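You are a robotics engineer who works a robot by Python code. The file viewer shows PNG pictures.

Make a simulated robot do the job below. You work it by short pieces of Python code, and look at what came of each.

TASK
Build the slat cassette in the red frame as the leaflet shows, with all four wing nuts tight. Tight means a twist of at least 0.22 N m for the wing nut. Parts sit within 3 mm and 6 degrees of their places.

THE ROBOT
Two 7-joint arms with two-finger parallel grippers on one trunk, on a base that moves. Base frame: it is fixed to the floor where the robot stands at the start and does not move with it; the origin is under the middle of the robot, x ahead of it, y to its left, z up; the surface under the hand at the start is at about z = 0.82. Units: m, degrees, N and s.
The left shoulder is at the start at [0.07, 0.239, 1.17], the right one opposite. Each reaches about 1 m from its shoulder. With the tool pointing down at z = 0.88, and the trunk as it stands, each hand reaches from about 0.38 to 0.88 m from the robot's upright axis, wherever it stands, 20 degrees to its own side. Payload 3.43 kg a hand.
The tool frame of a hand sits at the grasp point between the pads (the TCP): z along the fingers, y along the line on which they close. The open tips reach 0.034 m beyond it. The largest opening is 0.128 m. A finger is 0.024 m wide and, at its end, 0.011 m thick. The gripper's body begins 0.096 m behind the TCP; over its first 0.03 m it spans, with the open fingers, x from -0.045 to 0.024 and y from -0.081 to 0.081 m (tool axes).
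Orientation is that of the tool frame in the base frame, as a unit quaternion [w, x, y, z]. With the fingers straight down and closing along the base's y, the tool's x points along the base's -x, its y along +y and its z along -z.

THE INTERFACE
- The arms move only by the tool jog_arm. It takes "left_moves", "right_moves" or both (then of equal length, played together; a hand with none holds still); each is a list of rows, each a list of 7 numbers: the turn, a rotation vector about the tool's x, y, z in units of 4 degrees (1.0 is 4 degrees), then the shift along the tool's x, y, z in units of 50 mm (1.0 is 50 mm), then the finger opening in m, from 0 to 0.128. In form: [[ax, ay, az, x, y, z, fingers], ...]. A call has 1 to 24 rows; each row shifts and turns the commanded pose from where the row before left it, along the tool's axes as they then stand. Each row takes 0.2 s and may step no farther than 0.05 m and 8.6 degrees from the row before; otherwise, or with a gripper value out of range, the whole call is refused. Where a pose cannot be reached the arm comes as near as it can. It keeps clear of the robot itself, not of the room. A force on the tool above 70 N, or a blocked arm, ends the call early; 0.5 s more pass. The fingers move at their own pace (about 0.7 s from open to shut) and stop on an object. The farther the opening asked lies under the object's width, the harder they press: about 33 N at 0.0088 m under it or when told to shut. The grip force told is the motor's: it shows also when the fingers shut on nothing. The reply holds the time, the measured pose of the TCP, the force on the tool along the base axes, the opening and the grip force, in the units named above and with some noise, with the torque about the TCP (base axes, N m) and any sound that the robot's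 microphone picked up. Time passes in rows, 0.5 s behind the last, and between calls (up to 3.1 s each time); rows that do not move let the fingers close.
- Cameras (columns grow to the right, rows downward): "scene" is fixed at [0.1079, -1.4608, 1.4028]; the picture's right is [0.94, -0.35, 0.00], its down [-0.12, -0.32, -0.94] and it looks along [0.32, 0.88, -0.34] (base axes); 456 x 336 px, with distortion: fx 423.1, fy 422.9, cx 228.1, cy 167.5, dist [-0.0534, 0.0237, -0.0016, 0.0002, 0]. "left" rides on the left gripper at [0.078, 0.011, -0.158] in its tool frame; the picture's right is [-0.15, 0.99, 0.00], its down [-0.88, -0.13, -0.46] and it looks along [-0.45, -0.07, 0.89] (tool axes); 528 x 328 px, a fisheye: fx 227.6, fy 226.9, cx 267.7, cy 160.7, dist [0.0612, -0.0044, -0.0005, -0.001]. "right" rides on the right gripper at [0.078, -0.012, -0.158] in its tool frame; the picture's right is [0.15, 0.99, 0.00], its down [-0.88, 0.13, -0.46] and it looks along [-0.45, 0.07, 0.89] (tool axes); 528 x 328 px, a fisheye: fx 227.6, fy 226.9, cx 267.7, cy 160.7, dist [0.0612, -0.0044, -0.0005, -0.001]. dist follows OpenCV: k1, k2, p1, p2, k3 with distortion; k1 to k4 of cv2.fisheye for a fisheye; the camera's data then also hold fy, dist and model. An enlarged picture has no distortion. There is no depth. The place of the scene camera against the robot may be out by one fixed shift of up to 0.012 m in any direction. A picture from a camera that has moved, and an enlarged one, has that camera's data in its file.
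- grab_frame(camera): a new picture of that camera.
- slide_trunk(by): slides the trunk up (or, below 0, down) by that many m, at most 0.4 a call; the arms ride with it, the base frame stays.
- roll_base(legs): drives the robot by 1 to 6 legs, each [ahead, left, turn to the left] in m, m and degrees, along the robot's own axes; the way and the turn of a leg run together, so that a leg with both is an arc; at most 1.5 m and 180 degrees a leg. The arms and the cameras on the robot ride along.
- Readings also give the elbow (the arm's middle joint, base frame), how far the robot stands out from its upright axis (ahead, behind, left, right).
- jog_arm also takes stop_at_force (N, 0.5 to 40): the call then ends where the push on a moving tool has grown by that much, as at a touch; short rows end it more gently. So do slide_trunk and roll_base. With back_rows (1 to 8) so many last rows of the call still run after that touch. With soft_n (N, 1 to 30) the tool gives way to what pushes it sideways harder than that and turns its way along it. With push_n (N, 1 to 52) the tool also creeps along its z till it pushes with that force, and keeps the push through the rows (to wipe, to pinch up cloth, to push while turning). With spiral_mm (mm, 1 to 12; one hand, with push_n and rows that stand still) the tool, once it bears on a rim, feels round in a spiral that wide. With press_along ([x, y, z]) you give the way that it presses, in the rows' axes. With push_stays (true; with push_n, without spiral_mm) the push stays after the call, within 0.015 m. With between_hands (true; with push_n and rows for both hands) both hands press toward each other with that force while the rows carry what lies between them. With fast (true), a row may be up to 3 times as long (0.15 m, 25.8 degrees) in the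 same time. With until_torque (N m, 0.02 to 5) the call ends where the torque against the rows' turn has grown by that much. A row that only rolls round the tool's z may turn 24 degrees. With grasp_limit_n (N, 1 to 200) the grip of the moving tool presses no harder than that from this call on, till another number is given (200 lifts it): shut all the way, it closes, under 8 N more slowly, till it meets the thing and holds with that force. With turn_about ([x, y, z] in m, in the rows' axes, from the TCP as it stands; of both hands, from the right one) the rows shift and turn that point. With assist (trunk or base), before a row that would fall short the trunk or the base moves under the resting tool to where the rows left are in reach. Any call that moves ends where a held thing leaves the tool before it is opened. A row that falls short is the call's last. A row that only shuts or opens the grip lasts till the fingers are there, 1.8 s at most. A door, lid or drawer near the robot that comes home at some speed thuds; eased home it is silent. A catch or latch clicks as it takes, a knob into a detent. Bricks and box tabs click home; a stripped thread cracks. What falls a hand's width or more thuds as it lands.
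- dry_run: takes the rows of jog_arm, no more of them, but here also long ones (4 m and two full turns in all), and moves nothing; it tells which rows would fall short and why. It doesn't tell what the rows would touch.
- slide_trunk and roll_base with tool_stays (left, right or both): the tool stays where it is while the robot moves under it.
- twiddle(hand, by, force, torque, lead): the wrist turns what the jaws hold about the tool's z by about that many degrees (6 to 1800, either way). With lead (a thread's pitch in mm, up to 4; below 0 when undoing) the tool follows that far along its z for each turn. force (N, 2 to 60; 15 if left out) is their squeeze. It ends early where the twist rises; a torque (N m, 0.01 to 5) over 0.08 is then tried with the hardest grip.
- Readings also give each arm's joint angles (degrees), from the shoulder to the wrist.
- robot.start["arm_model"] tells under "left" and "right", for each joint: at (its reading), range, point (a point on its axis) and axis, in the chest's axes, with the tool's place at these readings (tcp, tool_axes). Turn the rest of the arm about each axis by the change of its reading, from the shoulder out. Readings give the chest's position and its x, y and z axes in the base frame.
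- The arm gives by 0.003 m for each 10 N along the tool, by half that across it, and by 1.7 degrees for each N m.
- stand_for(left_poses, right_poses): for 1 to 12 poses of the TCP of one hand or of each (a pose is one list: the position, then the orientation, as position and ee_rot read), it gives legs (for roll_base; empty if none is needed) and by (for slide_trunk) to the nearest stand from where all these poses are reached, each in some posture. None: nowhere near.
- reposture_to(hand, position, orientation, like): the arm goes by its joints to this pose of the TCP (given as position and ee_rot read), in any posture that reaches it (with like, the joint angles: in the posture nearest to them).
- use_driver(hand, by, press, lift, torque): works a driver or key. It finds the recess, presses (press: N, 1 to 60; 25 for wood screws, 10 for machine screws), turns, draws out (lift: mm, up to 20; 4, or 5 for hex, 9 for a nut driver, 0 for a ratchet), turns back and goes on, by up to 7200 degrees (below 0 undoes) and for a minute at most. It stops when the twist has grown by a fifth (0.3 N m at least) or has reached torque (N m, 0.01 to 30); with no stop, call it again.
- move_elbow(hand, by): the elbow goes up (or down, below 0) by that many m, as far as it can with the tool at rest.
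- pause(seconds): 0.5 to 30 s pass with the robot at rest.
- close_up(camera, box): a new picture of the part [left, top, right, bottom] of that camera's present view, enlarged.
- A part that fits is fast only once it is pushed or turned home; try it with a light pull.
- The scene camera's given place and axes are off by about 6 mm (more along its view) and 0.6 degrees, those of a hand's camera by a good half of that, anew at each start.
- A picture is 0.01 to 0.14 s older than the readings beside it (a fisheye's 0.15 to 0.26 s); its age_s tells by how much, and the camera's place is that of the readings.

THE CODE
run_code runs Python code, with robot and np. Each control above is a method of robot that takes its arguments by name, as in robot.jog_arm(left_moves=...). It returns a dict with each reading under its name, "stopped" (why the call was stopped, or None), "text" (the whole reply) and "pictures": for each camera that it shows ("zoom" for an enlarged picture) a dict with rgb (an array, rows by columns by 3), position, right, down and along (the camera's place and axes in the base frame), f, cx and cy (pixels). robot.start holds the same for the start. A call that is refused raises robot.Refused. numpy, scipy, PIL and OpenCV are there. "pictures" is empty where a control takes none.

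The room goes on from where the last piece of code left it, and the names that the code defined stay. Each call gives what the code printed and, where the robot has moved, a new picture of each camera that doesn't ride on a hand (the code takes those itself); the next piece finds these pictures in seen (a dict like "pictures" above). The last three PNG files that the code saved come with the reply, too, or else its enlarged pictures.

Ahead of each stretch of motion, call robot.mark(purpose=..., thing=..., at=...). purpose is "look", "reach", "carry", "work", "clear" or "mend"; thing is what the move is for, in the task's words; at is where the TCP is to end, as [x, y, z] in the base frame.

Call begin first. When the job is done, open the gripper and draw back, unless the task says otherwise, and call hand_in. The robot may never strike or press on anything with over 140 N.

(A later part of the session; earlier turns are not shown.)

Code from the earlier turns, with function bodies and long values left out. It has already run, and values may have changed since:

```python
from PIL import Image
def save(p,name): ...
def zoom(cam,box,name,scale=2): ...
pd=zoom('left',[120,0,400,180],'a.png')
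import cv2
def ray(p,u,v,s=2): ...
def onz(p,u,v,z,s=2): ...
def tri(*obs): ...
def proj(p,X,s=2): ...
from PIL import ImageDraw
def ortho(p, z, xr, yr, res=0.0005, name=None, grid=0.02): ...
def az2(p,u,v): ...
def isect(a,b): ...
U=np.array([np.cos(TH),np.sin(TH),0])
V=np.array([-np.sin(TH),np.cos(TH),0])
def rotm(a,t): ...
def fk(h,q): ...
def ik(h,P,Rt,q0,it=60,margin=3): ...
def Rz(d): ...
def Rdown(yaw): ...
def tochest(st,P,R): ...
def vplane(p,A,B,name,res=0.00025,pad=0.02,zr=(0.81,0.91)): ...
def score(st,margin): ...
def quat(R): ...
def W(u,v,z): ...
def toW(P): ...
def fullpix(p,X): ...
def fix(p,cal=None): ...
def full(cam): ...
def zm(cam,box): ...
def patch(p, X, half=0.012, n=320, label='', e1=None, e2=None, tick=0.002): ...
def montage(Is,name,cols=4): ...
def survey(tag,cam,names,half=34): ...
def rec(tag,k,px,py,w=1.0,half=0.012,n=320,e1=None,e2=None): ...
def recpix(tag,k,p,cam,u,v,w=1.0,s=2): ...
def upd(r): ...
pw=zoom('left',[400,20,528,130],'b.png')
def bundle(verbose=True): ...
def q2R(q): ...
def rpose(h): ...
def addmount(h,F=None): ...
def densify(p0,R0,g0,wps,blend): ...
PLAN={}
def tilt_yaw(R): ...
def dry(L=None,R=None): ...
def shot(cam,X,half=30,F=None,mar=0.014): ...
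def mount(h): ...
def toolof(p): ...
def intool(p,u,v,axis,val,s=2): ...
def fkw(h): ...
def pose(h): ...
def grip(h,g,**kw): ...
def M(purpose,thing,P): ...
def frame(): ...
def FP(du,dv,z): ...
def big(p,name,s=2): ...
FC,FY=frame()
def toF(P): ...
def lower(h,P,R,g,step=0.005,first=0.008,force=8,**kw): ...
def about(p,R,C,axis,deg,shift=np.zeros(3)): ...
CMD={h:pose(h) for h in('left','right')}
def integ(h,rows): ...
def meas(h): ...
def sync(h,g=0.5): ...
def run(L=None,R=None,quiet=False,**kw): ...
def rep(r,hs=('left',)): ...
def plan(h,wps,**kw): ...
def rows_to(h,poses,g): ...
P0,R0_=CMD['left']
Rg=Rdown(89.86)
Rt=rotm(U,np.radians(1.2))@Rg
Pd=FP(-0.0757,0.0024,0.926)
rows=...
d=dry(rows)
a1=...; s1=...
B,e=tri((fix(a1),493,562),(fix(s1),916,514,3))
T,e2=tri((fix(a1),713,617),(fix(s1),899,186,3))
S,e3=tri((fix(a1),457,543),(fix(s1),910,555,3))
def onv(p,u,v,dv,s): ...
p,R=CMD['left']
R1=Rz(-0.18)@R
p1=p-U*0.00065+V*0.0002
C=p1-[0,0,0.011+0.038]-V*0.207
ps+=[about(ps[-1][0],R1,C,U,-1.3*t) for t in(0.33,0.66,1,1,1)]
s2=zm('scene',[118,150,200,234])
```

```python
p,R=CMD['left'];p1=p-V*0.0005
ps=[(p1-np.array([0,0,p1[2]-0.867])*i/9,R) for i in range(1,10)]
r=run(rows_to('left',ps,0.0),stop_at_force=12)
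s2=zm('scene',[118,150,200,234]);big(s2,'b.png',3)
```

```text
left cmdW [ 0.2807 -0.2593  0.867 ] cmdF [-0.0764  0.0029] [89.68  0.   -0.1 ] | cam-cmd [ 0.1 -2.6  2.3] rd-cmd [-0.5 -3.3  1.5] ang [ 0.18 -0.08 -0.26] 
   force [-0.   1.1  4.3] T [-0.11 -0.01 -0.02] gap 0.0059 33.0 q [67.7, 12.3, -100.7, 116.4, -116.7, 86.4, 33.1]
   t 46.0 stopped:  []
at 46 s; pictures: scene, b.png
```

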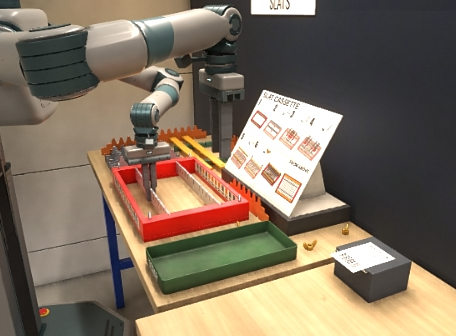

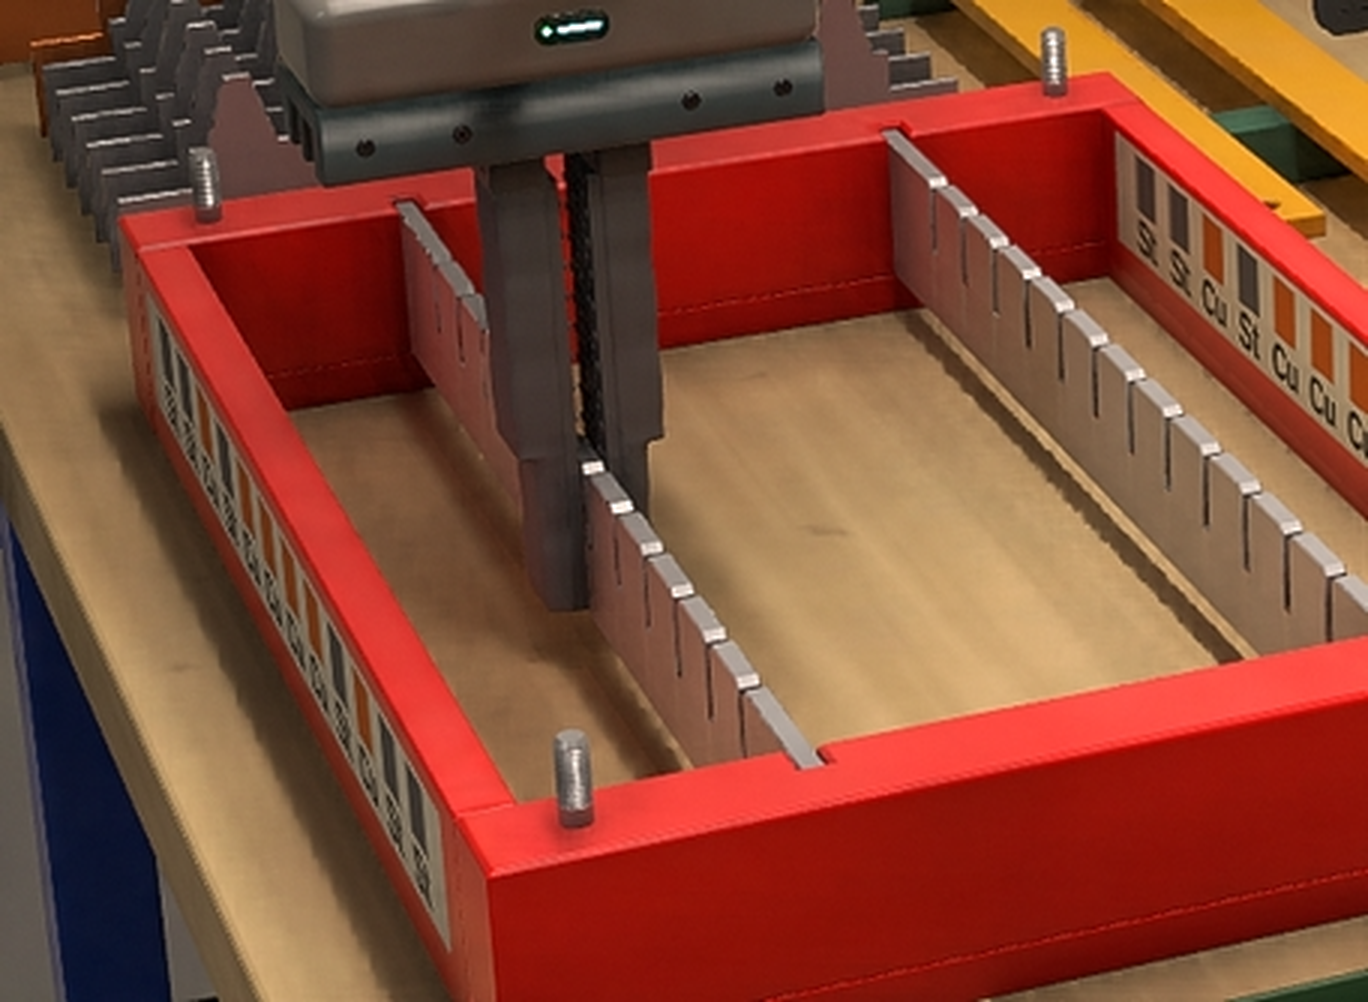

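```python
def orthoW(p,z,ur,vr,res=0.0003,name=None,grid=0.01,frame_=False):
    us=np.arange(ur[1],ur[0],-res)-res/2;vs=np.arange(vr[1],vr[0],-res)-res/2
    A,B=np.meshgrid(us,vs,indexing='ij');P=A.reshape(-1,1)*U+B.reshape(-1,1)*V+[0,0,z]
    uv=proj(fix(p),P,1).reshape(A.shape+(2,)).astype(np.float32)
    I=Image.fromarray(cv2.remap(p['rgb'],uv[...,0],uv[...,1],cv2.INTER_CUBIC));d=ImageDraw.Draw(I,'RGBA')
    for x in np.arange(np.ceil(ur[0]/grid)*grid,ur[1],grid):
        r=(ur[1]-x)/res;d.line([(0,r),(I.width,r)],fill=(0,255,255,45));d.text((2,r),'%.2f'%x,fill=(255,255,255,255))
    for y in np.arange(np.ceil(vr[0]/grid)*grid,vr[1],grid):
        c=(vr[1]-y)/res;d.line([(c,0),(c,I.height)],fill=(0,255,255,45));d.text((c+1,2),'%.2f'%y,fill=(255,255,255,255))
    if name:I.save(name)
    return I
orthoW(pd,0.89,(0.36,0.72),(0.02,0.40),name='a.png')
orthoW(pw,0.89,(0.2,0.72),(0.10,0.40),res=0.0004,name='b.png') 
pF=shot('right',W(0.532,-0.42,0.87),60);orthoW(pF,0.89,(0.48,0.60),(-0.6,-0.25),name='c.png')
```

```text
at 46 s; pictures: a.png, b.png, c.png
```

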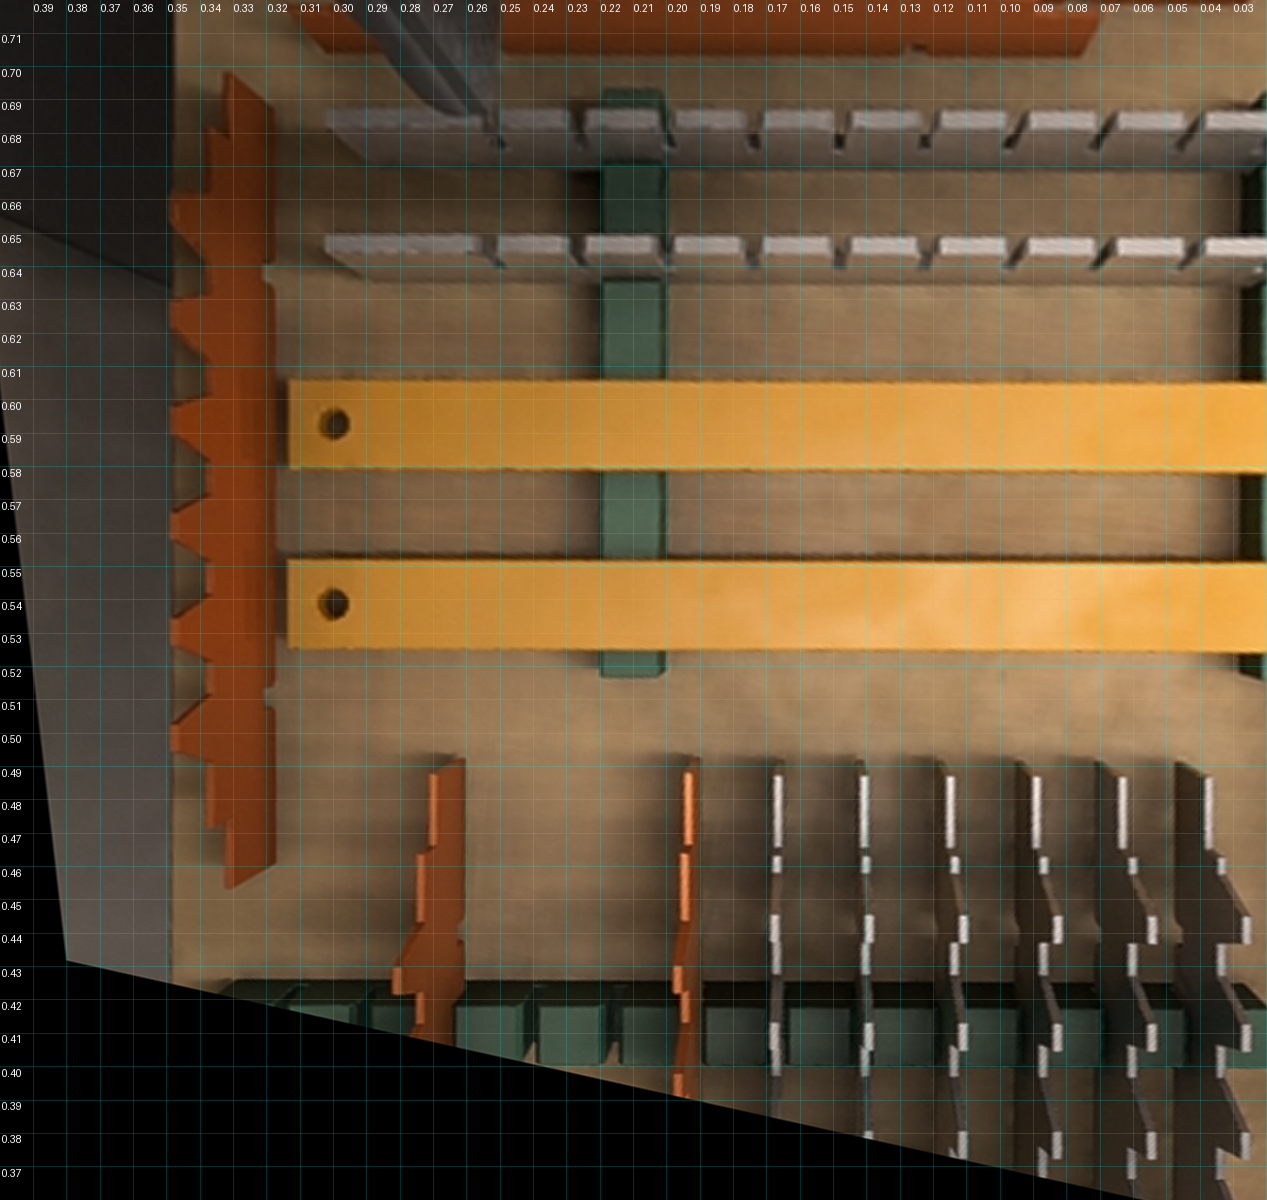

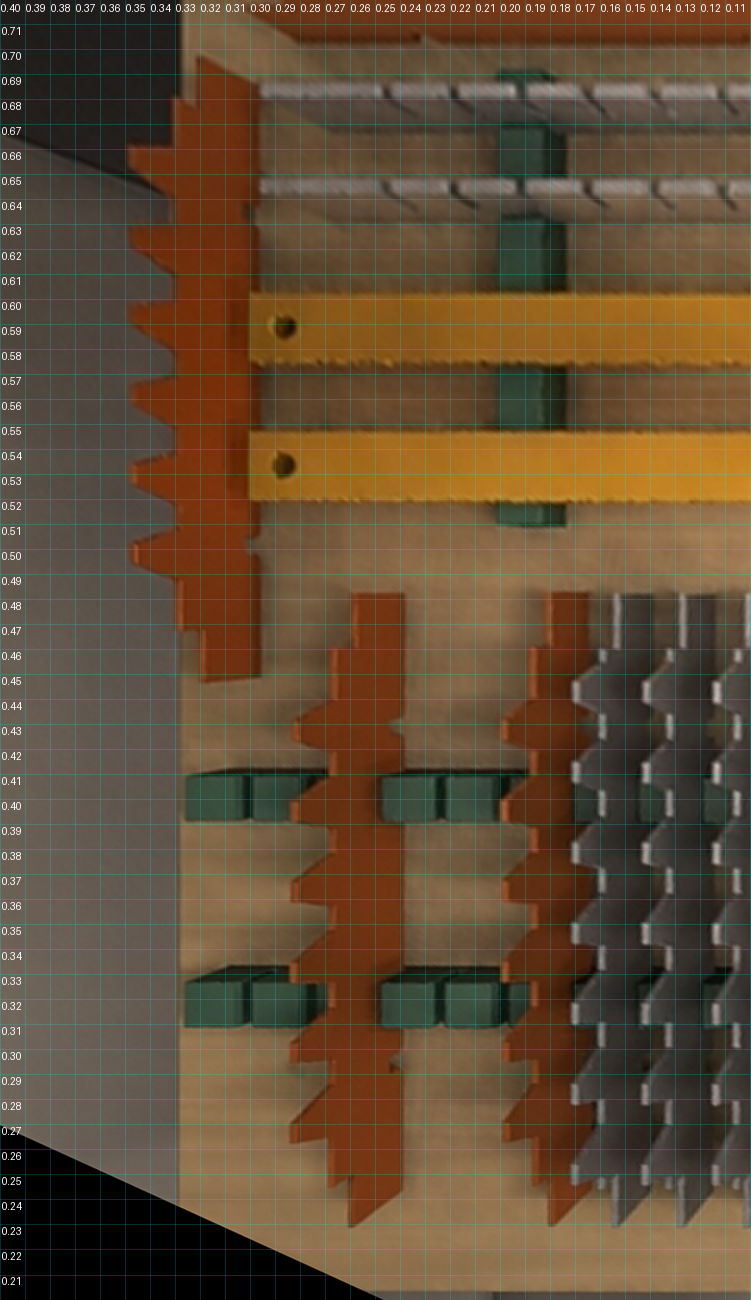

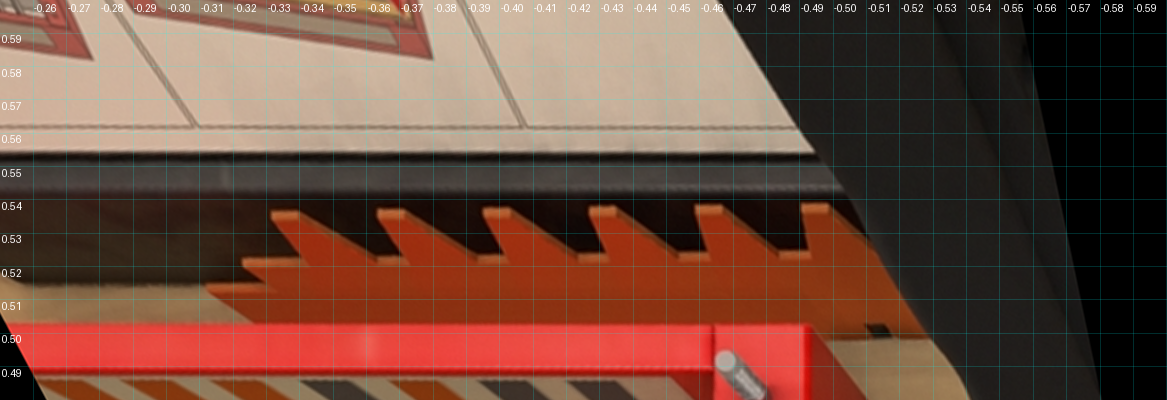

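```python
p,R=CMD['left'];M('clear','second comb',p+[0,0,0.08])
r=grip('left',0.016,quiet=True);sync('left',0.7)
p,R=CMD['left']
P=W(0.346,0.1968,0.889);Rg=Rdown(-0.1)
M('reach','copper slat 1',P)
rows=plan('left',[(p+[0,0,0.10],R,0.016),(P+[0,0,0.09],Rg,0.016),(P,Rg,0.016)],blend=[(0.045,0.06),(0.07,0.04)])
print(np.array([np.r_[toW(p),tilt_yaw(R)[0]] for p,R in PLAN['left']]).round(3))
d=dry(rows)
if 'every row' in d['text']:
    r=run(rows)
    F=addmount('left');save(F,'l.png')
    zl=zm('left',[185,0,345,160]);big(zl,'a.png')
```

```text
[[ 0.281 -0.262  0.885 89.756]
 [ 0.281 -0.262  0.925 89.752]
 [ 0.283 -0.243  0.961 85.99 ]
 [ 0.289 -0.205  0.97  78.515]
 [ 0.294 -0.167  0.971 71.026]
 [ 0.3   -0.128  0.972 63.537]
 [ 0.305 -0.09   0.973 56.048]
 [ 0.311 -0.052  0.973 48.559]
 [ 0.316 -0.014  0.974 41.07 ]
 [ 0.322  0.025  0.975 33.581]
 [ 0.327  0.063  0.976 26.092]
 [ 0.332  0.101  0.977 18.603]
 [ 0.338  0.14   0.977 11.114]
 [ 0.343  0.178  0.97   3.625]
 [ 0.346  0.197  0.934 -0.1  ]
 [ 0.346  0.197  0.901 -0.1  ]
 [ 0.346  0.197  0.889 -0.1  ]]
17 rows; left hand would fall short: row 9, 10, 11, 12, 13, 14 (row 9: joint 4 at its end (1 is at the shoulder); short by 0.01 m and 2.0 degrees; another posture of the arm reaches the last pose; with assist the robot looks for a place from which the rows are in reach)
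at 47 s; pictures: scene
```

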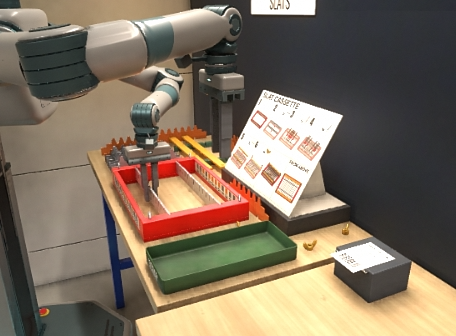

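```python
p,R=CMD['left']
rows=plan('left',[(p+[0,0,0.10],R,0.016),(W(0.385,0.03,0.975),Rdown(30),0.016),(P+[0,0,0.085],Rg,0.016),(P,Rg,0.016)],blend=[(0.045,0.06),0.15,(0.07,0.04)])
print(np.array([np.r_[toW(p),tilt_yaw(R)[0]] for p,R in PLAN['left']]).round(3))
d=dry(rows)
if 'every row' in d['text']:
    r=run(rows)
    F=addmount('left');save(F,'l.png')
    zl=zm('left',[185,0,345,160]);big(zl,'a.png')
```

```text
[[ 0.281 -0.262  0.885 89.756]
 [ 0.281 -0.262  0.925 89.753]
 [ 0.287 -0.244  0.961 86.047]
 [ 0.3   -0.208  0.97  78.594]
 [ 0.313 -0.171  0.971 71.122]
 [ 0.326 -0.135  0.972 63.65 ]
 [ 0.339 -0.098  0.972 56.179]
 [ 0.351 -0.061  0.973 48.707]
 [ 0.36  -0.024  0.974 41.236]
 [ 0.367  0.014  0.974 33.764]
 [ 0.371  0.053  0.974 26.293]
 [ 0.369  0.092  0.975 18.821]
 [ 0.361  0.133  0.974 11.349]
 [ 0.351  0.174  0.967  3.98 ]
 [ 0.346  0.197  0.934 -0.1  ]
 [ 0.346  0.197  0.901 -0.1  ]
 [ 0.346  0.197  0.889 -0.1  ]]
17 rows; every row is in reach
left cmdW [0.346  0.1968 0.889 ] cmdF [-0.0122  0.4592] [-0.1 -0.   0. ] | cam-cmd [0.5 1.3 0.5] rd-cmd [-0.   1.5 -0.1] ang [ 0.15 -0.07  0.36] 
   force [-0.1  0.7 -0.2] T [-0.02 -0.04 -0.01] gap 0.0157 0.0 q [71.5, 84.3, -108.0, 134.4, -118.9, 66.5, -107.2]
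   t 51.7 stopped:  []
at 52 s; pictures: scene, l.png, a.png
```

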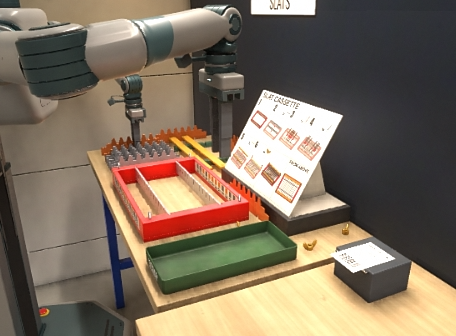

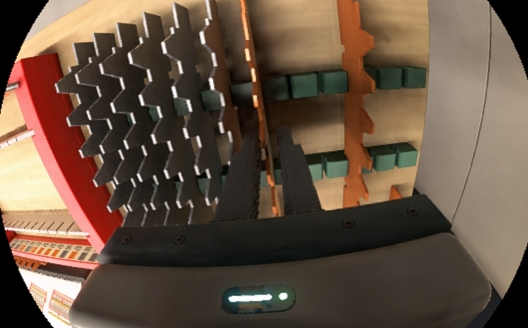

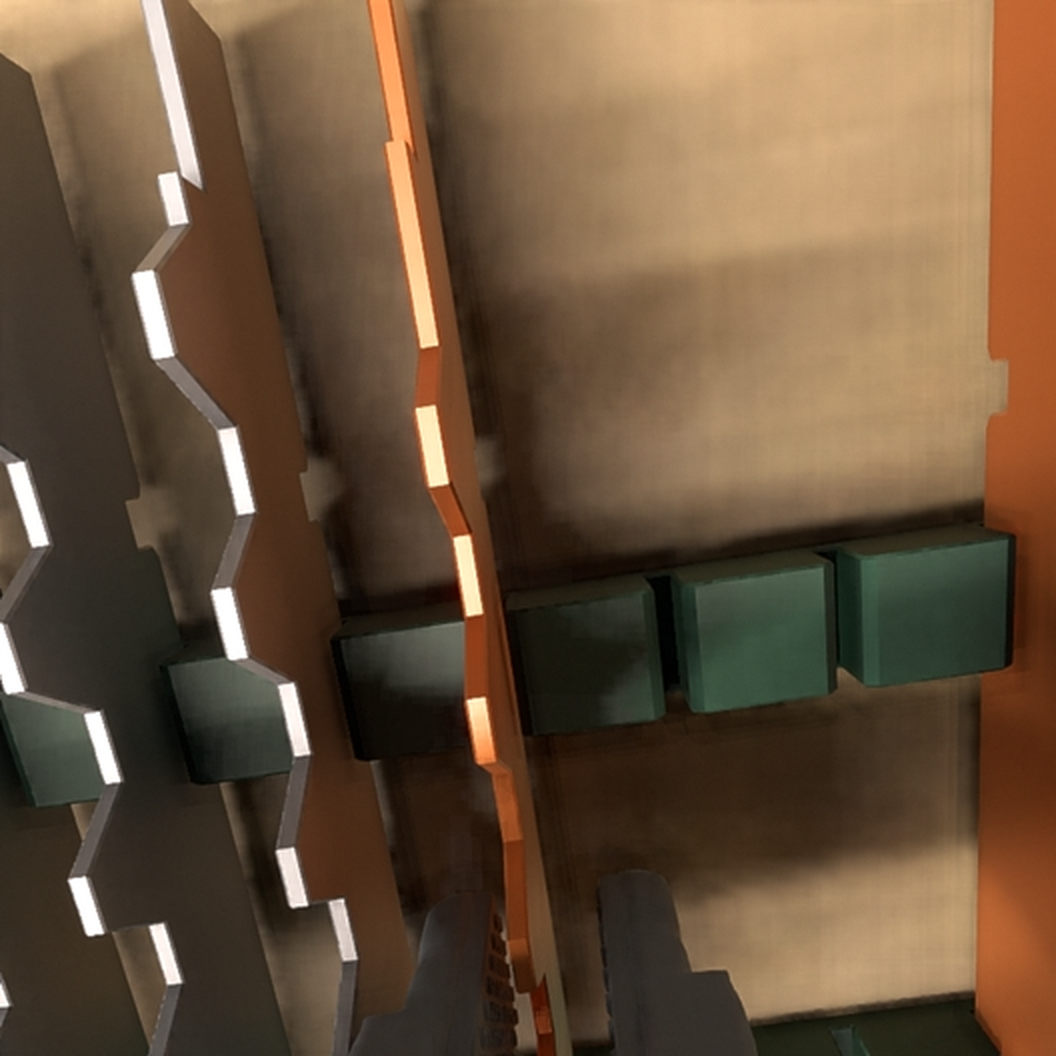

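```python
from scipy.ndimage import map_coordinates,gaussian_filter
from scipy.optimize import minimize
for uv,z in [((427,407),-0.001),((439,485),-0.001),((477,699),-0.001),((486,763),-0.001),((462,536),0.021),((474,615),0.021),((396,143),0.021),((429,346),0.021),((144,273),-0.001),((164,357),-0.001),((222,590),-0.001),((237,657),-0.001),((286,850),-0.001),((298,906),-0.001)]:
    print(uv,intool(zl,*uv,2,z))
def rect_edges(x0,x1,y0,y1,z,step=0.0008):
    P=[];N=[]
    for xa in(x0,x1):
        for y in np.linspace(y0,y1,6)[1:-1]:P.append((xa,y,z));N.append((1,0,0,3.0))
    for ya in(y0,y1):
        for x in np.arange(x0+step,x1-step/2,step*1.5):P.append((x,ya,z));N.append((0,1,0,1.0))
    return P,N
def slat_model(kind):
    # origin: middle of the tooth-top line; z runs down
    pt=0.0322;t=0.0015;P=[];N=[]
    tops=[0.5,1.5,2.5] if kind=='Cu' else [1,2,3];val=[1,2] if kind=='Cu' else [1.5,2.5]
    for k in tops:
        if k>0.6:a,b=rect_edges(k*pt-0.0045,k*pt+0.0045,-t,t,0);P+=a;N+=b
    for k in val:a,b=rect_edges(k*pt-0.0055,k*pt+0.0055,-t,t,0.022);P+=a;N+=b
    a,b=rect_edges(tops[-1]*pt+0.0106,0.1135,-t,t,0.022);P+=a;N+=b
    return np.array(P),np.array(N)
def edge_score(p,img,X,Nw,w,eps=0.00025):
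    a=proj(p,X+eps*Nw,1);b=proj(p,X-eps*Nw,1)
    ok=(a.min(1)>1)&(a.max(1)<526)&(b.min(1)>1)&(b.max(1)<526)
    d=np.sqrt(sum((map_coordinates(img[...,c],[a[:,1],a[:,0]],order=1)-map_coordinates(img[...,c],[b[:,1],b[:,0]],order=1))**2 for c in range(3)))
    return (np.sqrt(d)*w*ok).sum()/w.sum()
def overlay(p,X,name,s=2,crop=None):
    I=Image.fromarray(p['rgb']).resize((p['rgb'].shape[1]*s,p['rgb'].shape[0]*s),Image.LANCZOS);d=ImageDraw.Draw(I)
    for u,v in proj(p,X,s):d.point((u,v),fill=(0,255,0))
    if crop:I=I.crop(crop)
    if name:I.save(name)
    return I
def fit_slat(p,kind,z0,xr=0.006,yr=0.004,x_c=0,y_c=0):
    p=fix(p);P,R=toolof(p);Pm,Nm=slat_model(kind);img=gaussian_filter(p['rgb'].astype(float),(0.6,0.6,0));Nw=Nm[:,:3]@R.T
    def pts(q):
        Q=Pm+[q[0],q[1],q[2]];Q[:,1]+=q[3]*Pm[:,0];return P+Q@R.T
    f=lambda q,e=0.00025:edge_score(p,img,pts(q),Nw,Nm[:,3],e)
    best=max(((f((x,y,z0,0),0.0005),x,y) for x in x_c+np.arange(-xr,xr+1e-6,0.0005) for y in y_c+np.arange(-yr,yr+1e-6,0.0004)))
    q0=np.array([best[1],best[2],z0,0]);sc=np.array([0.0003,0.0003,0.0003,0.003])
    s=minimize(lambda k:-f(q0+k*sc)+0.004*k[2]**2+0.01*k[3]**2,np.zeros(4),method='Nelder-Mead',options=dict(initial_simplex=np.r_[np.zeros((1,4)),np.eye(4)],xatol=0.05,fatol=1e-3))
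    q=q0+s.x*sc;return q,-s.fun,pts(q)
q,sc,X=fit_slat(zl,'Cu',-0.001);print(q,sc);overlay(fix(zl),X,'a.png',4,(500,200,1300,1700))
```

```text
(427, 407) [ 0.0821 -0.004  -0.001 ]
(439, 485) [ 0.074  -0.0041 -0.001 ]
(477, 699) [ 0.0494 -0.0039 -0.001 ]
(486, 763) [ 0.0413 -0.0041 -0.001 ]
(462, 536) [ 0.0669 -0.0041  0.021 ]
(474, 615) [ 0.0567 -0.0042  0.021 ]
(396, 143) [ 0.1105 -0.0044  0.021 ]
(429, 346) [ 0.0894 -0.0044  0.021 ]
(144, 273) [ 0.0992 -0.0321 -0.001 ]
(164, 357) [ 0.0912 -0.0322 -0.001 ]
(222, 590) [ 0.0665 -0.0322 -0.001 ]
(237, 657) [ 0.0586 -0.0324 -0.001 ]
(286, 850) [ 0.0337 -0.0323 -0.001 ]
(298, 906) [ 0.0258 -0.0326 -0.001 ]
[-0.0027 -0.0038 -0.0004 -0.008 ] 7.6789945175768475
at 52 s; pictures: a.png
```

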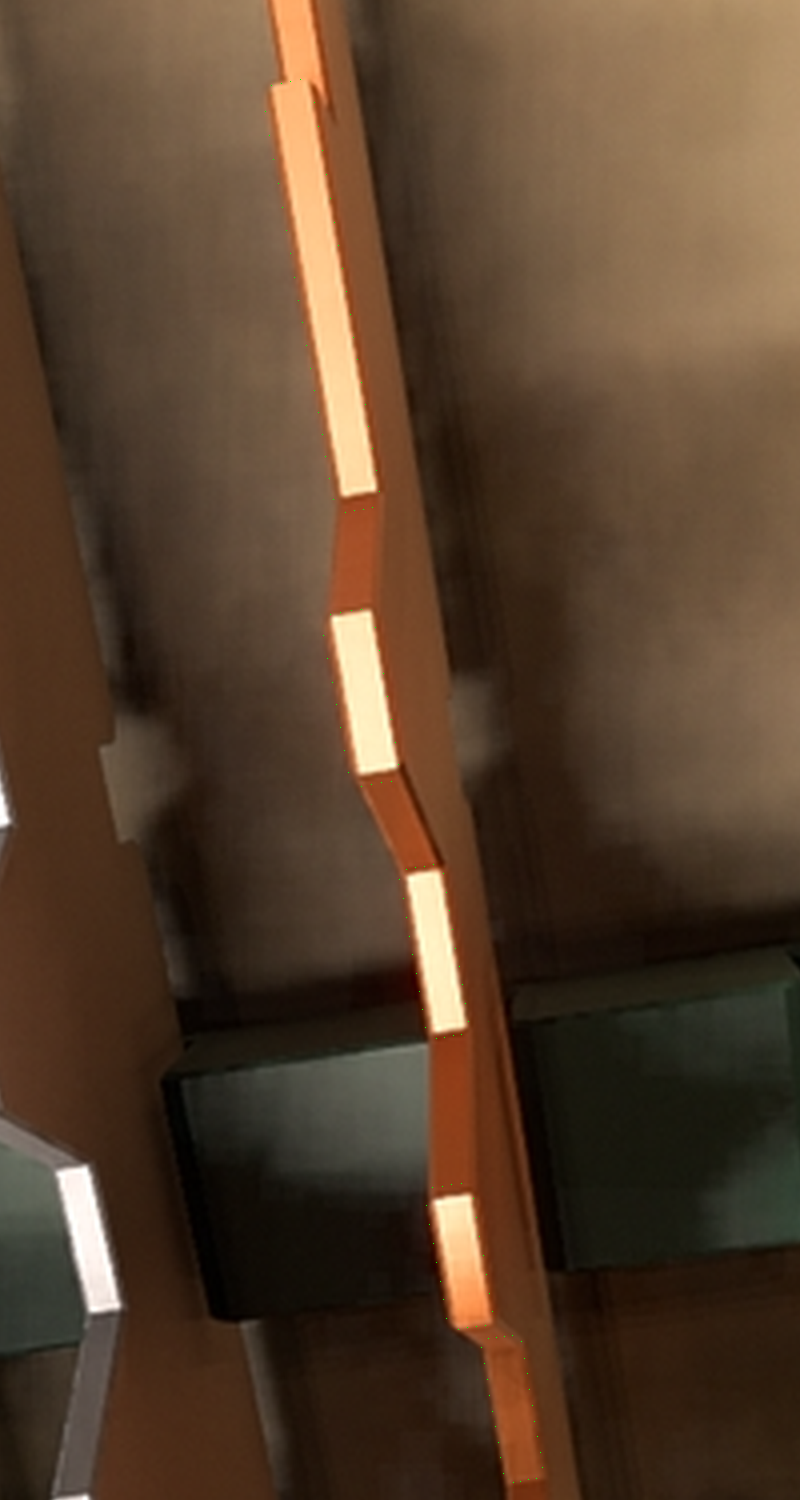

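```python
def slat_model(kind):
    pt=0.0325;t=0.0012;P=[];N=[]
    tops=[1.5,2.5] if kind=='Cu' else [1,2,3];val=[2] if kind=='Cu' else [1.5,2.5]
    for k in tops:a,b=rect_edges(k*pt-0.004,k*pt+0.004,-t,t,0);P+=a;N+=b
    for k in val:a,b=rect_edges(k*pt-0.0051,k*pt+0.0051,-t,t,0.022);P+=a;N+=b
    a,b=rect_edges(tops[-1]*pt+0.0112,0.1138,-t,t,0.022);P+=a;N+=b
    return np.array(P),np.array(N)
q,sc,X=fit_slat(zl,'Cu',-0.001);print(q,sc)
def centre_and_grip(q,g,h='left',y0=-0.0007):
    p,R=CMD[h];d=R@np.array([q[0],q[1]+q[3]*0.0-y0,0])
    rows=(rows_to(h,[(p+d,R)],g) if np.linalg.norm(d)>0.0008 else [])+[[0,0,0,0,0,0,0.0]]
    return run(rows)
r=centre_and_grip(q,0.016)
zl=zm('left',[205,0,325,120]);q,sc,X=fit_slat(zl,'Cu',-0.001,0.003,0.002);print(q,sc);overlay(fix(zl),X,'a.png',2)
```

```text
[-0.0031 -0.0038 -0.0015 -0.0063] 12.732349789688874
left cmdW [0.3491 0.1937 0.889 ] cmdF [-0.009   0.4561] [-0.1 -0.   0. ] | cam-cmd [0.4 1.8 0.7] rd-cmd [0.5 2.1 1.7] ang [0.07 0.06 0.41] 
   force [-0.7  1.1  0.2] T [ 0.08  0.08 -0.04] gap 0.0027 33.0 q [71.6, 83.6, -107.8, 134.2, -118.6, 67.0, -106.9]
   t 52.4 stopped:  []
[-0.0012 -0.001  -0.0012 -0.0005] 13.154404637145623
at 52 s; pictures: scene, a.png
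```

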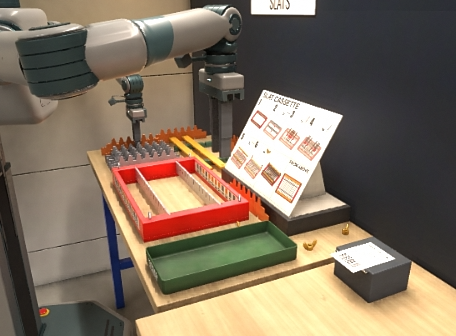

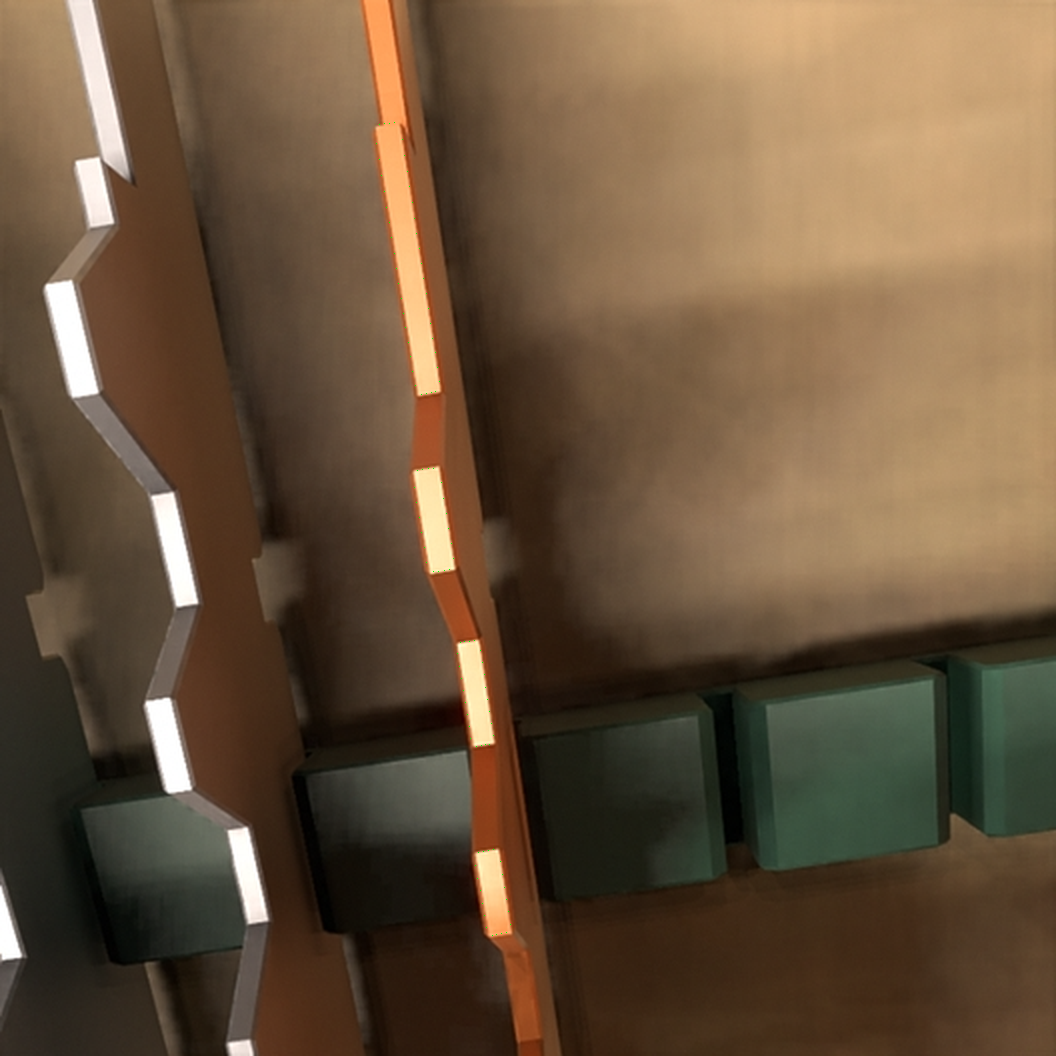

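```python
def slot_v(i): return (5.5-i)*0.028
def comb_model(du,dv0,ks,z=0.877):
    P=[];N=[]
    for k in ks:
        c=dv0+k*0.028
        a,b=rect_edges(c-0.0101,c+0.0101,du-0.00265,du+0.00265,z);P+=a;N+=b
    P=np.array(P);N=np.array(N);return P[:,[1,0,2]],N[:,[1,0,2,3]]
def FPs(Q):
    Q=np.atleast_2d(Q);a=np.radians(FY);u=FC[0]+Q[:,0]*np.cos(a)-Q[:,1]*np.sin(a);v=FC[1]+Q[:,0]*np.sin(a)+Q[:,1]*np.cos(a)
    return u[:,None]*U+v[:,None]*V+Q[:,2:3]*np.array([0,0,1.])
def fit_comb(p,du,dv,ks,z=0.877,r=0.005):
    p=fix(p);Pm,Nm=comb_model(du,dv,ks,z);img=gaussian_filter(p['rgb'].astype(float),(0.6,0.6,0));Nw=Nm[:,:1]*U+Nm[:,1:2]*V
    def pts(q):
        Q=Pm+[q[0],q[1],q[2]];Q[:,0]-=q[3]*(Pm[:,1]-dv);return FPs(Q)
    f=lambda q,e=0.00025:edge_score(p,img,pts(q),Nw,Nm[:,3],e)
    best=max(((f((x,y,0,0),0.0005),x,y) for x in np.arange(-r,r+1e-6,0.0005) for y in np.arange(-r,r+1e-6,0.0005)))
    q0=np.array([best[1],best[2],0,0]);sc=np.array([0.0003,0.0003,0.0003,0.002])
    s=minimize(lambda k:-f(q0+k*sc)+0.02*k[2]**2+0.01*k[3]**2,np.zeros(4),method='Nelder-Mead',options=dict(initial_simplex=np.r_[np.zeros((1,4)),np.eye(4)],xatol=0.05,fatol=1e-3))
    q=q0+s.x*sc;return q,-s.fun,pts(q)
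sync('left',0.5)
p,R=CMD['left'];i=9;Rt=Rdown(FY);Pd=FP(-0.0012,slot_v(i)+0.001+0.001,0.950)
M('carry','copper slat 1',FP(0,slot_v(i),0.913))
rows=plan('left',[(p+[0,0,0.10],R,0),(W(0.40,0.0,0.99),Rt,0),(Pd+[0,0,0.04],Rt,0),(Pd,Rt,0)],blend=[(0.045,0.06),0.15,(0.07,0.03)])
print(np.array([toW(p) for p,R in PLAN['left']]).round(3))
d=dry(rows)
if 'every row' in d['text']:
    r=run(rows)
    F=addmount('left');save(F,'l.png')
    zn=zm('left',[175,0,355,110]);zf=zm('left',[175,130,365,215])
    qs,sc,Xs=fit_slat(zn,'Cu',-0.0012,0.003,0.002);print('slat',qs,sc)
    qn,sc,Xn=fit_comb(zn,-0.075,slot_v(i),[-1.5,1.5,2.5]);print('near',qn,sc)
    qf,sc,Xf=fit_comb(zf,0.075,slot_v(i),[-1.5,1.5,2.5]);print('far',qf,sc)
    overlay(fix(zn),np.r_[Xs,Xn],'a.png');overlay(fix(zf),Xf,'b.png')
```

```text
[[ 0.349  0.195  0.905]
 [ 0.349  0.195  0.946]
 [ 0.354  0.175  0.982]
 [ 0.365  0.135  0.99 ]
 [ 0.376  0.093  0.99 ]
 [ 0.384  0.05   0.99 ]
 [ 0.388  0.007  0.99 ]
 [ 0.389 -0.036  0.99 ]
 [ 0.388 -0.079  0.99 ]
 [ 0.385 -0.122  0.99 ]
 [ 0.38  -0.165  0.99 ]
 [ 0.374 -0.208  0.99 ]
 [ 0.369 -0.251  0.99 ]
 [ 0.364 -0.294  0.99 ]
 [ 0.358 -0.336  0.984]
 [ 0.356 -0.358  0.962]
 [ 0.356 -0.358  0.95 ]]
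17 rows; every row is in reach
left cmdW [ 0.3556 -0.3584  0.95  ] cmdF [-0.0012 -0.096 ] [-0.14  0.   -0.  ] | cam-cmd [ 2.3 -0.7 -1.3] rd-cmd [ 1.8 -0.5 -3.1] ang [0.07 0.06 0.44] 
   force [-1.4  0.3 -3.3] T [-0.01  0.    0.01] gap 0.0027 33.4 q [81.3, 3.3, -98.5, 98.0, -100.1, 82.6, -67.8]
   t 57.1 stopped:  []
slat [-0.0013 -0.0009 -0.0012 -0.0004] 9.644566974932612
near [-0.001  -0.0003 -0.0003 -0.0003] 10.589596921560256
far [-0.0018 -0.001  -0.     -0.0001] 5.371247370659428
at 57 s; pictures: scene, l.png, a.png, b.png
```

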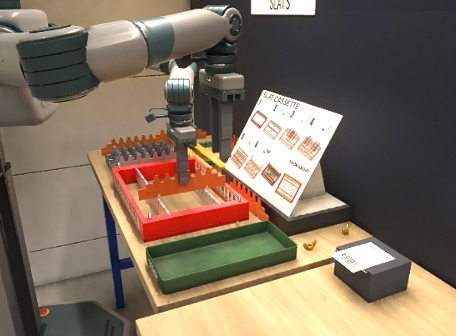

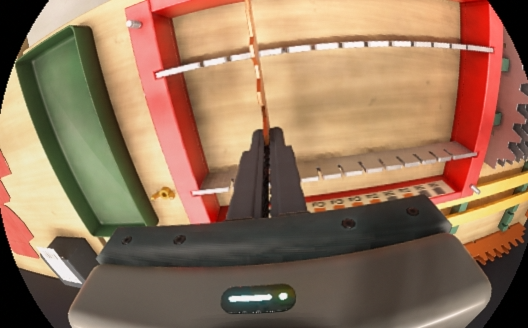

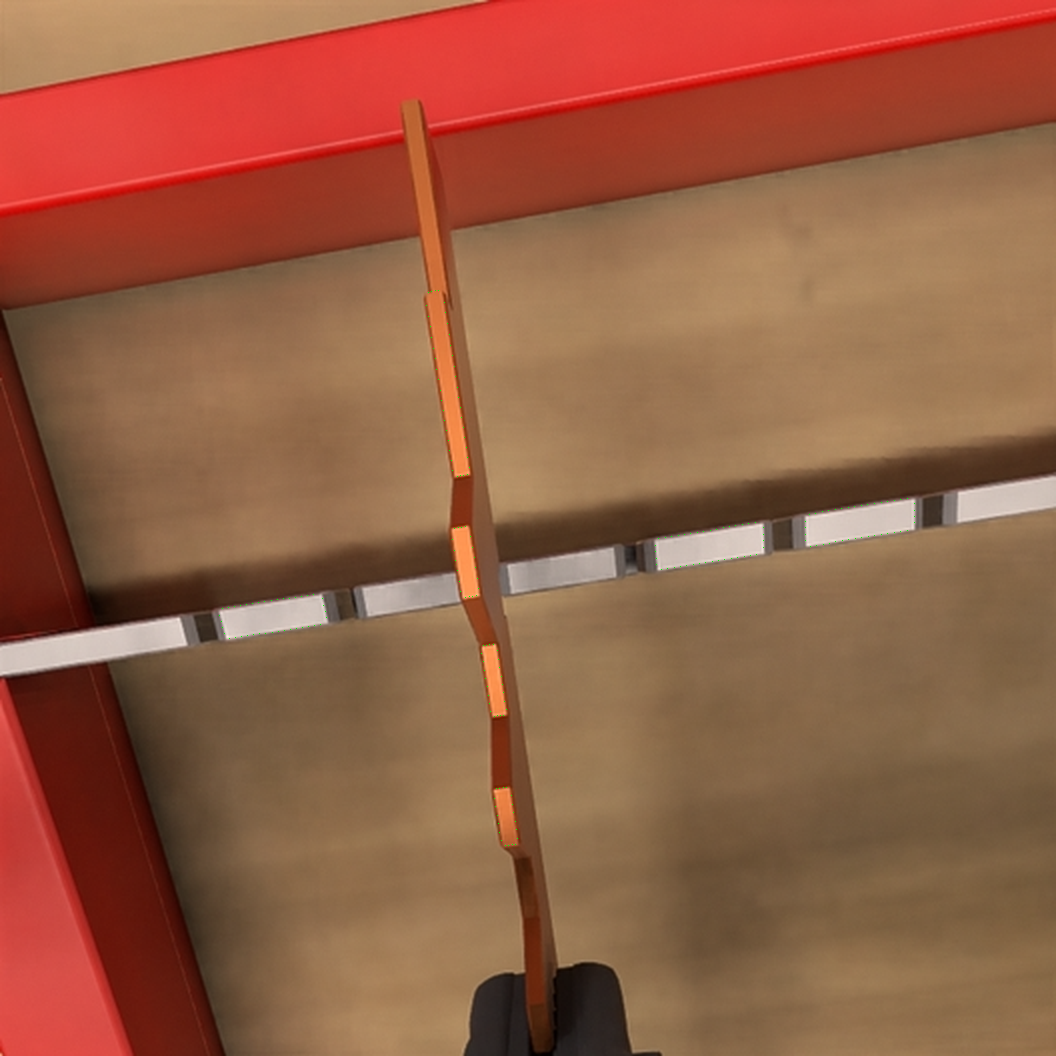

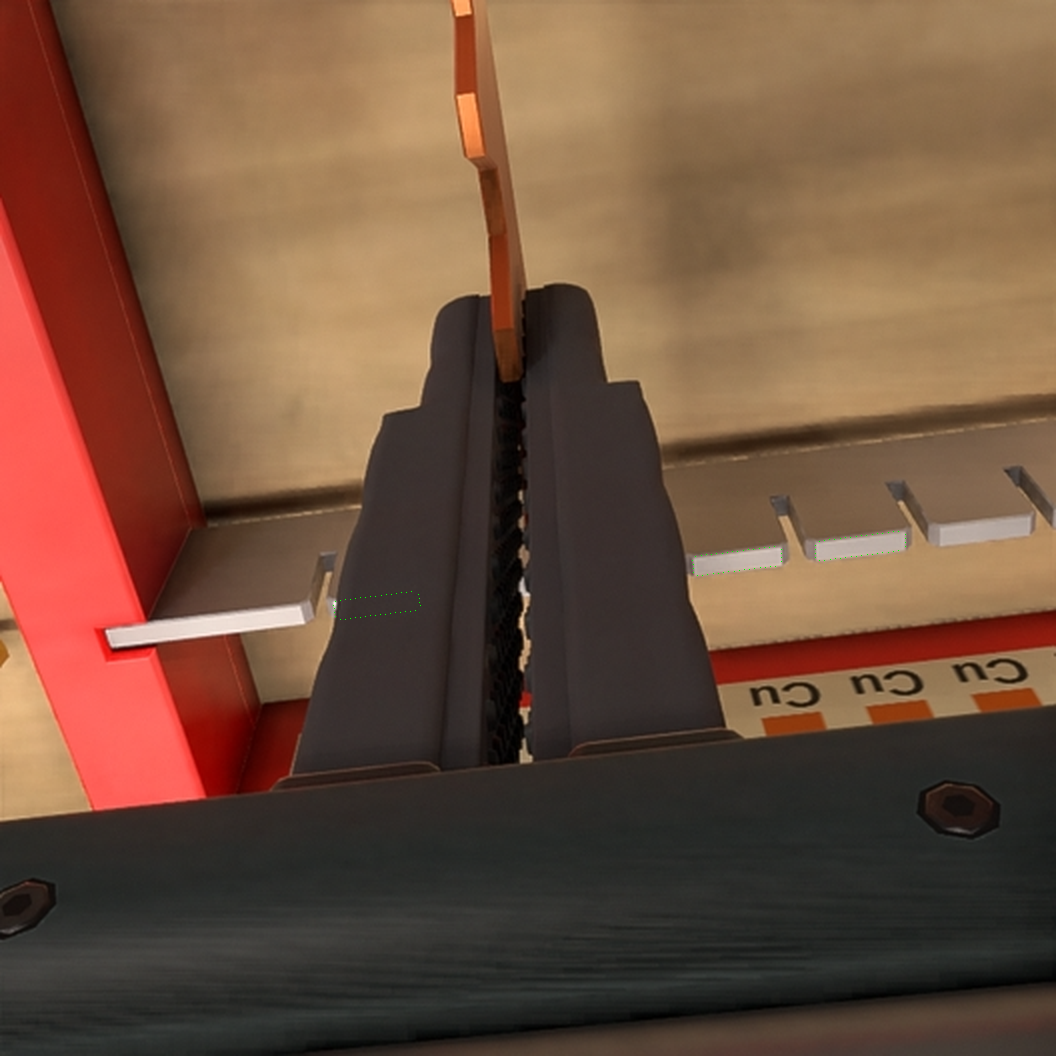

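```python
def slat_err(i,kind,z0,show=False,ksn=None,ksf=None):
    zn=zm('left',[175,0,355,110]);zf=zm('left',[165,130,385,215])
    qs,s1,Xs=fit_slat(zn,kind,z0,0.005,0.002)
    ok=lambda k:-5.01<=(5.5-i)+k<=5.01
    qn,s2,Xn=fit_comb(zn,-0.075,slot_v(i),ksn or [k for k in(-2.5,-1.5,1.5,2.5) if ok(k)])
    qf,s3,Xf=fit_comb(zf,0.075,slot_v(i),ksf or [k for k in(-3.5,-2.5,2.5,3.5) if ok(k)])
    P,R=toolof(zn);B=[toF(P+R@np.array([qs[0]+x,qs[1]+qs[3]*x,qs[2]+0.069])) for x in(0.075,-0.075)]
    en=np.array([-0.075+qn[0],slot_v(i)+qn[1]])-B[0][:2];ef=np.array([0.075+qf[0],slot_v(i)+qf[1]])-B[1][:2]
    print('slat',qs,round(s1,1),'near',qn,round(s2,1),'far',qf,round(s3,1),'\n err near',(en*1000).round(2),'far',(ef*1000).round(2),'bottom z',B[0][2].round(4),B[1][2].round(4))
    if show:
        a=overlay(fix(zn),np.r_[Xs,Xn],None);b=overlay(fix(zf),Xf,None);I=Image.new('RGB',(1056,1056));I.paste(a.crop((0,200,1056,860)),(0,0));I.paste(b.crop((0,350,1056,746)),(0,660));I.save('a.png')
    return en,ef,(B[0][2]+B[1][2])/2
en,ef,zb=slat_err(9,'Cu',-0.0012)
def insert(du,dv,dyaw,zb,force=10,over=0.003):
    p,R=CMD['left'];R1=Rz(dyaw)@R;p1=p+du*U+dv*V
    tot=zb-0.845+over;a=max(zb-0.8785,0.0)
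    ps=[(p1-[0,0,a*0.5],R1),(p1-[0,0,a],R1)]
    n=int(np.ceil((tot-a)/0.0045));ps+=[(p1-[0,0,a+(tot-a)*k/n],R1) for k in range(1,n+1)]
    return run(rows_to('left',ps,0.0),stop_at_force=force)
```

```text
slat [-0.0013 -0.0009 -0.0011 -0.0004] 9.6 near [-0.001  -0.0003 -0.0003 -0.0003] 10.5 far [-0.002  -0.0012  0.0001 -0.    ] 6.0 
 err near [-3.37 -1.04] far [-4.35 -2.17] bottom z 0.8807 0.8808
at 57 s; pictures: 296_zoom.png, 297_zoom.png
```

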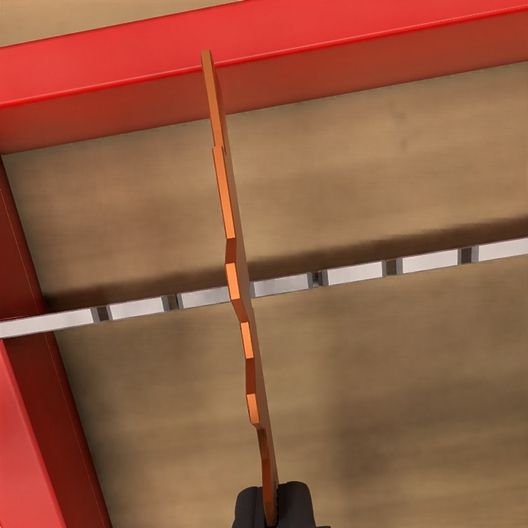

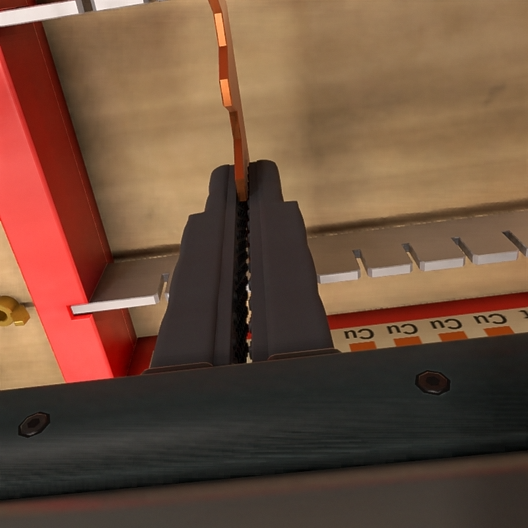

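```python
p,R=CMD['left'];R1=Rz(-0.25)@R;p1=p-0.0034*U-0.00135*V
r=run(rows_to('left',[(p1-[0,0,0.0015],R1)],0.0))
en,ef,zb=slat_err(9,'Cu',-0.0012,True)
```

```text
left cmdW [ 0.3522 -0.3597  0.9485] cmdF [-0.0046 -0.0974] [-0.39  0.   -0.  ] | cam-cmd [ 2.   0.8 -2. ] rd-cmd [ 1.5  0.4 -1.2] ang [-0.09 -0.2   0.08] 
   force [-0.7 -0.5 -4.2] T [ 0.    0.   -0.01] gap 0.0027 33.3 q [81.0, 3.2, -98.5, 98.3, -100.3, 82.4, -67.9]
   t 57.7 stopped:  []
slat [-0.0013 -0.001  -0.0012 -0.0003] 9.7 near [-0.0018 -0.0012 -0.0009 -0.0012] 10.7 far [-0.0034 -0.0023 -0.0002 -0.0002] 5.6 
 err near [-0.23 -2.19] far [-1.8  -2.54] bottom z 0.8789 0.8784
at 58 s; pictures: scene, a.png
```

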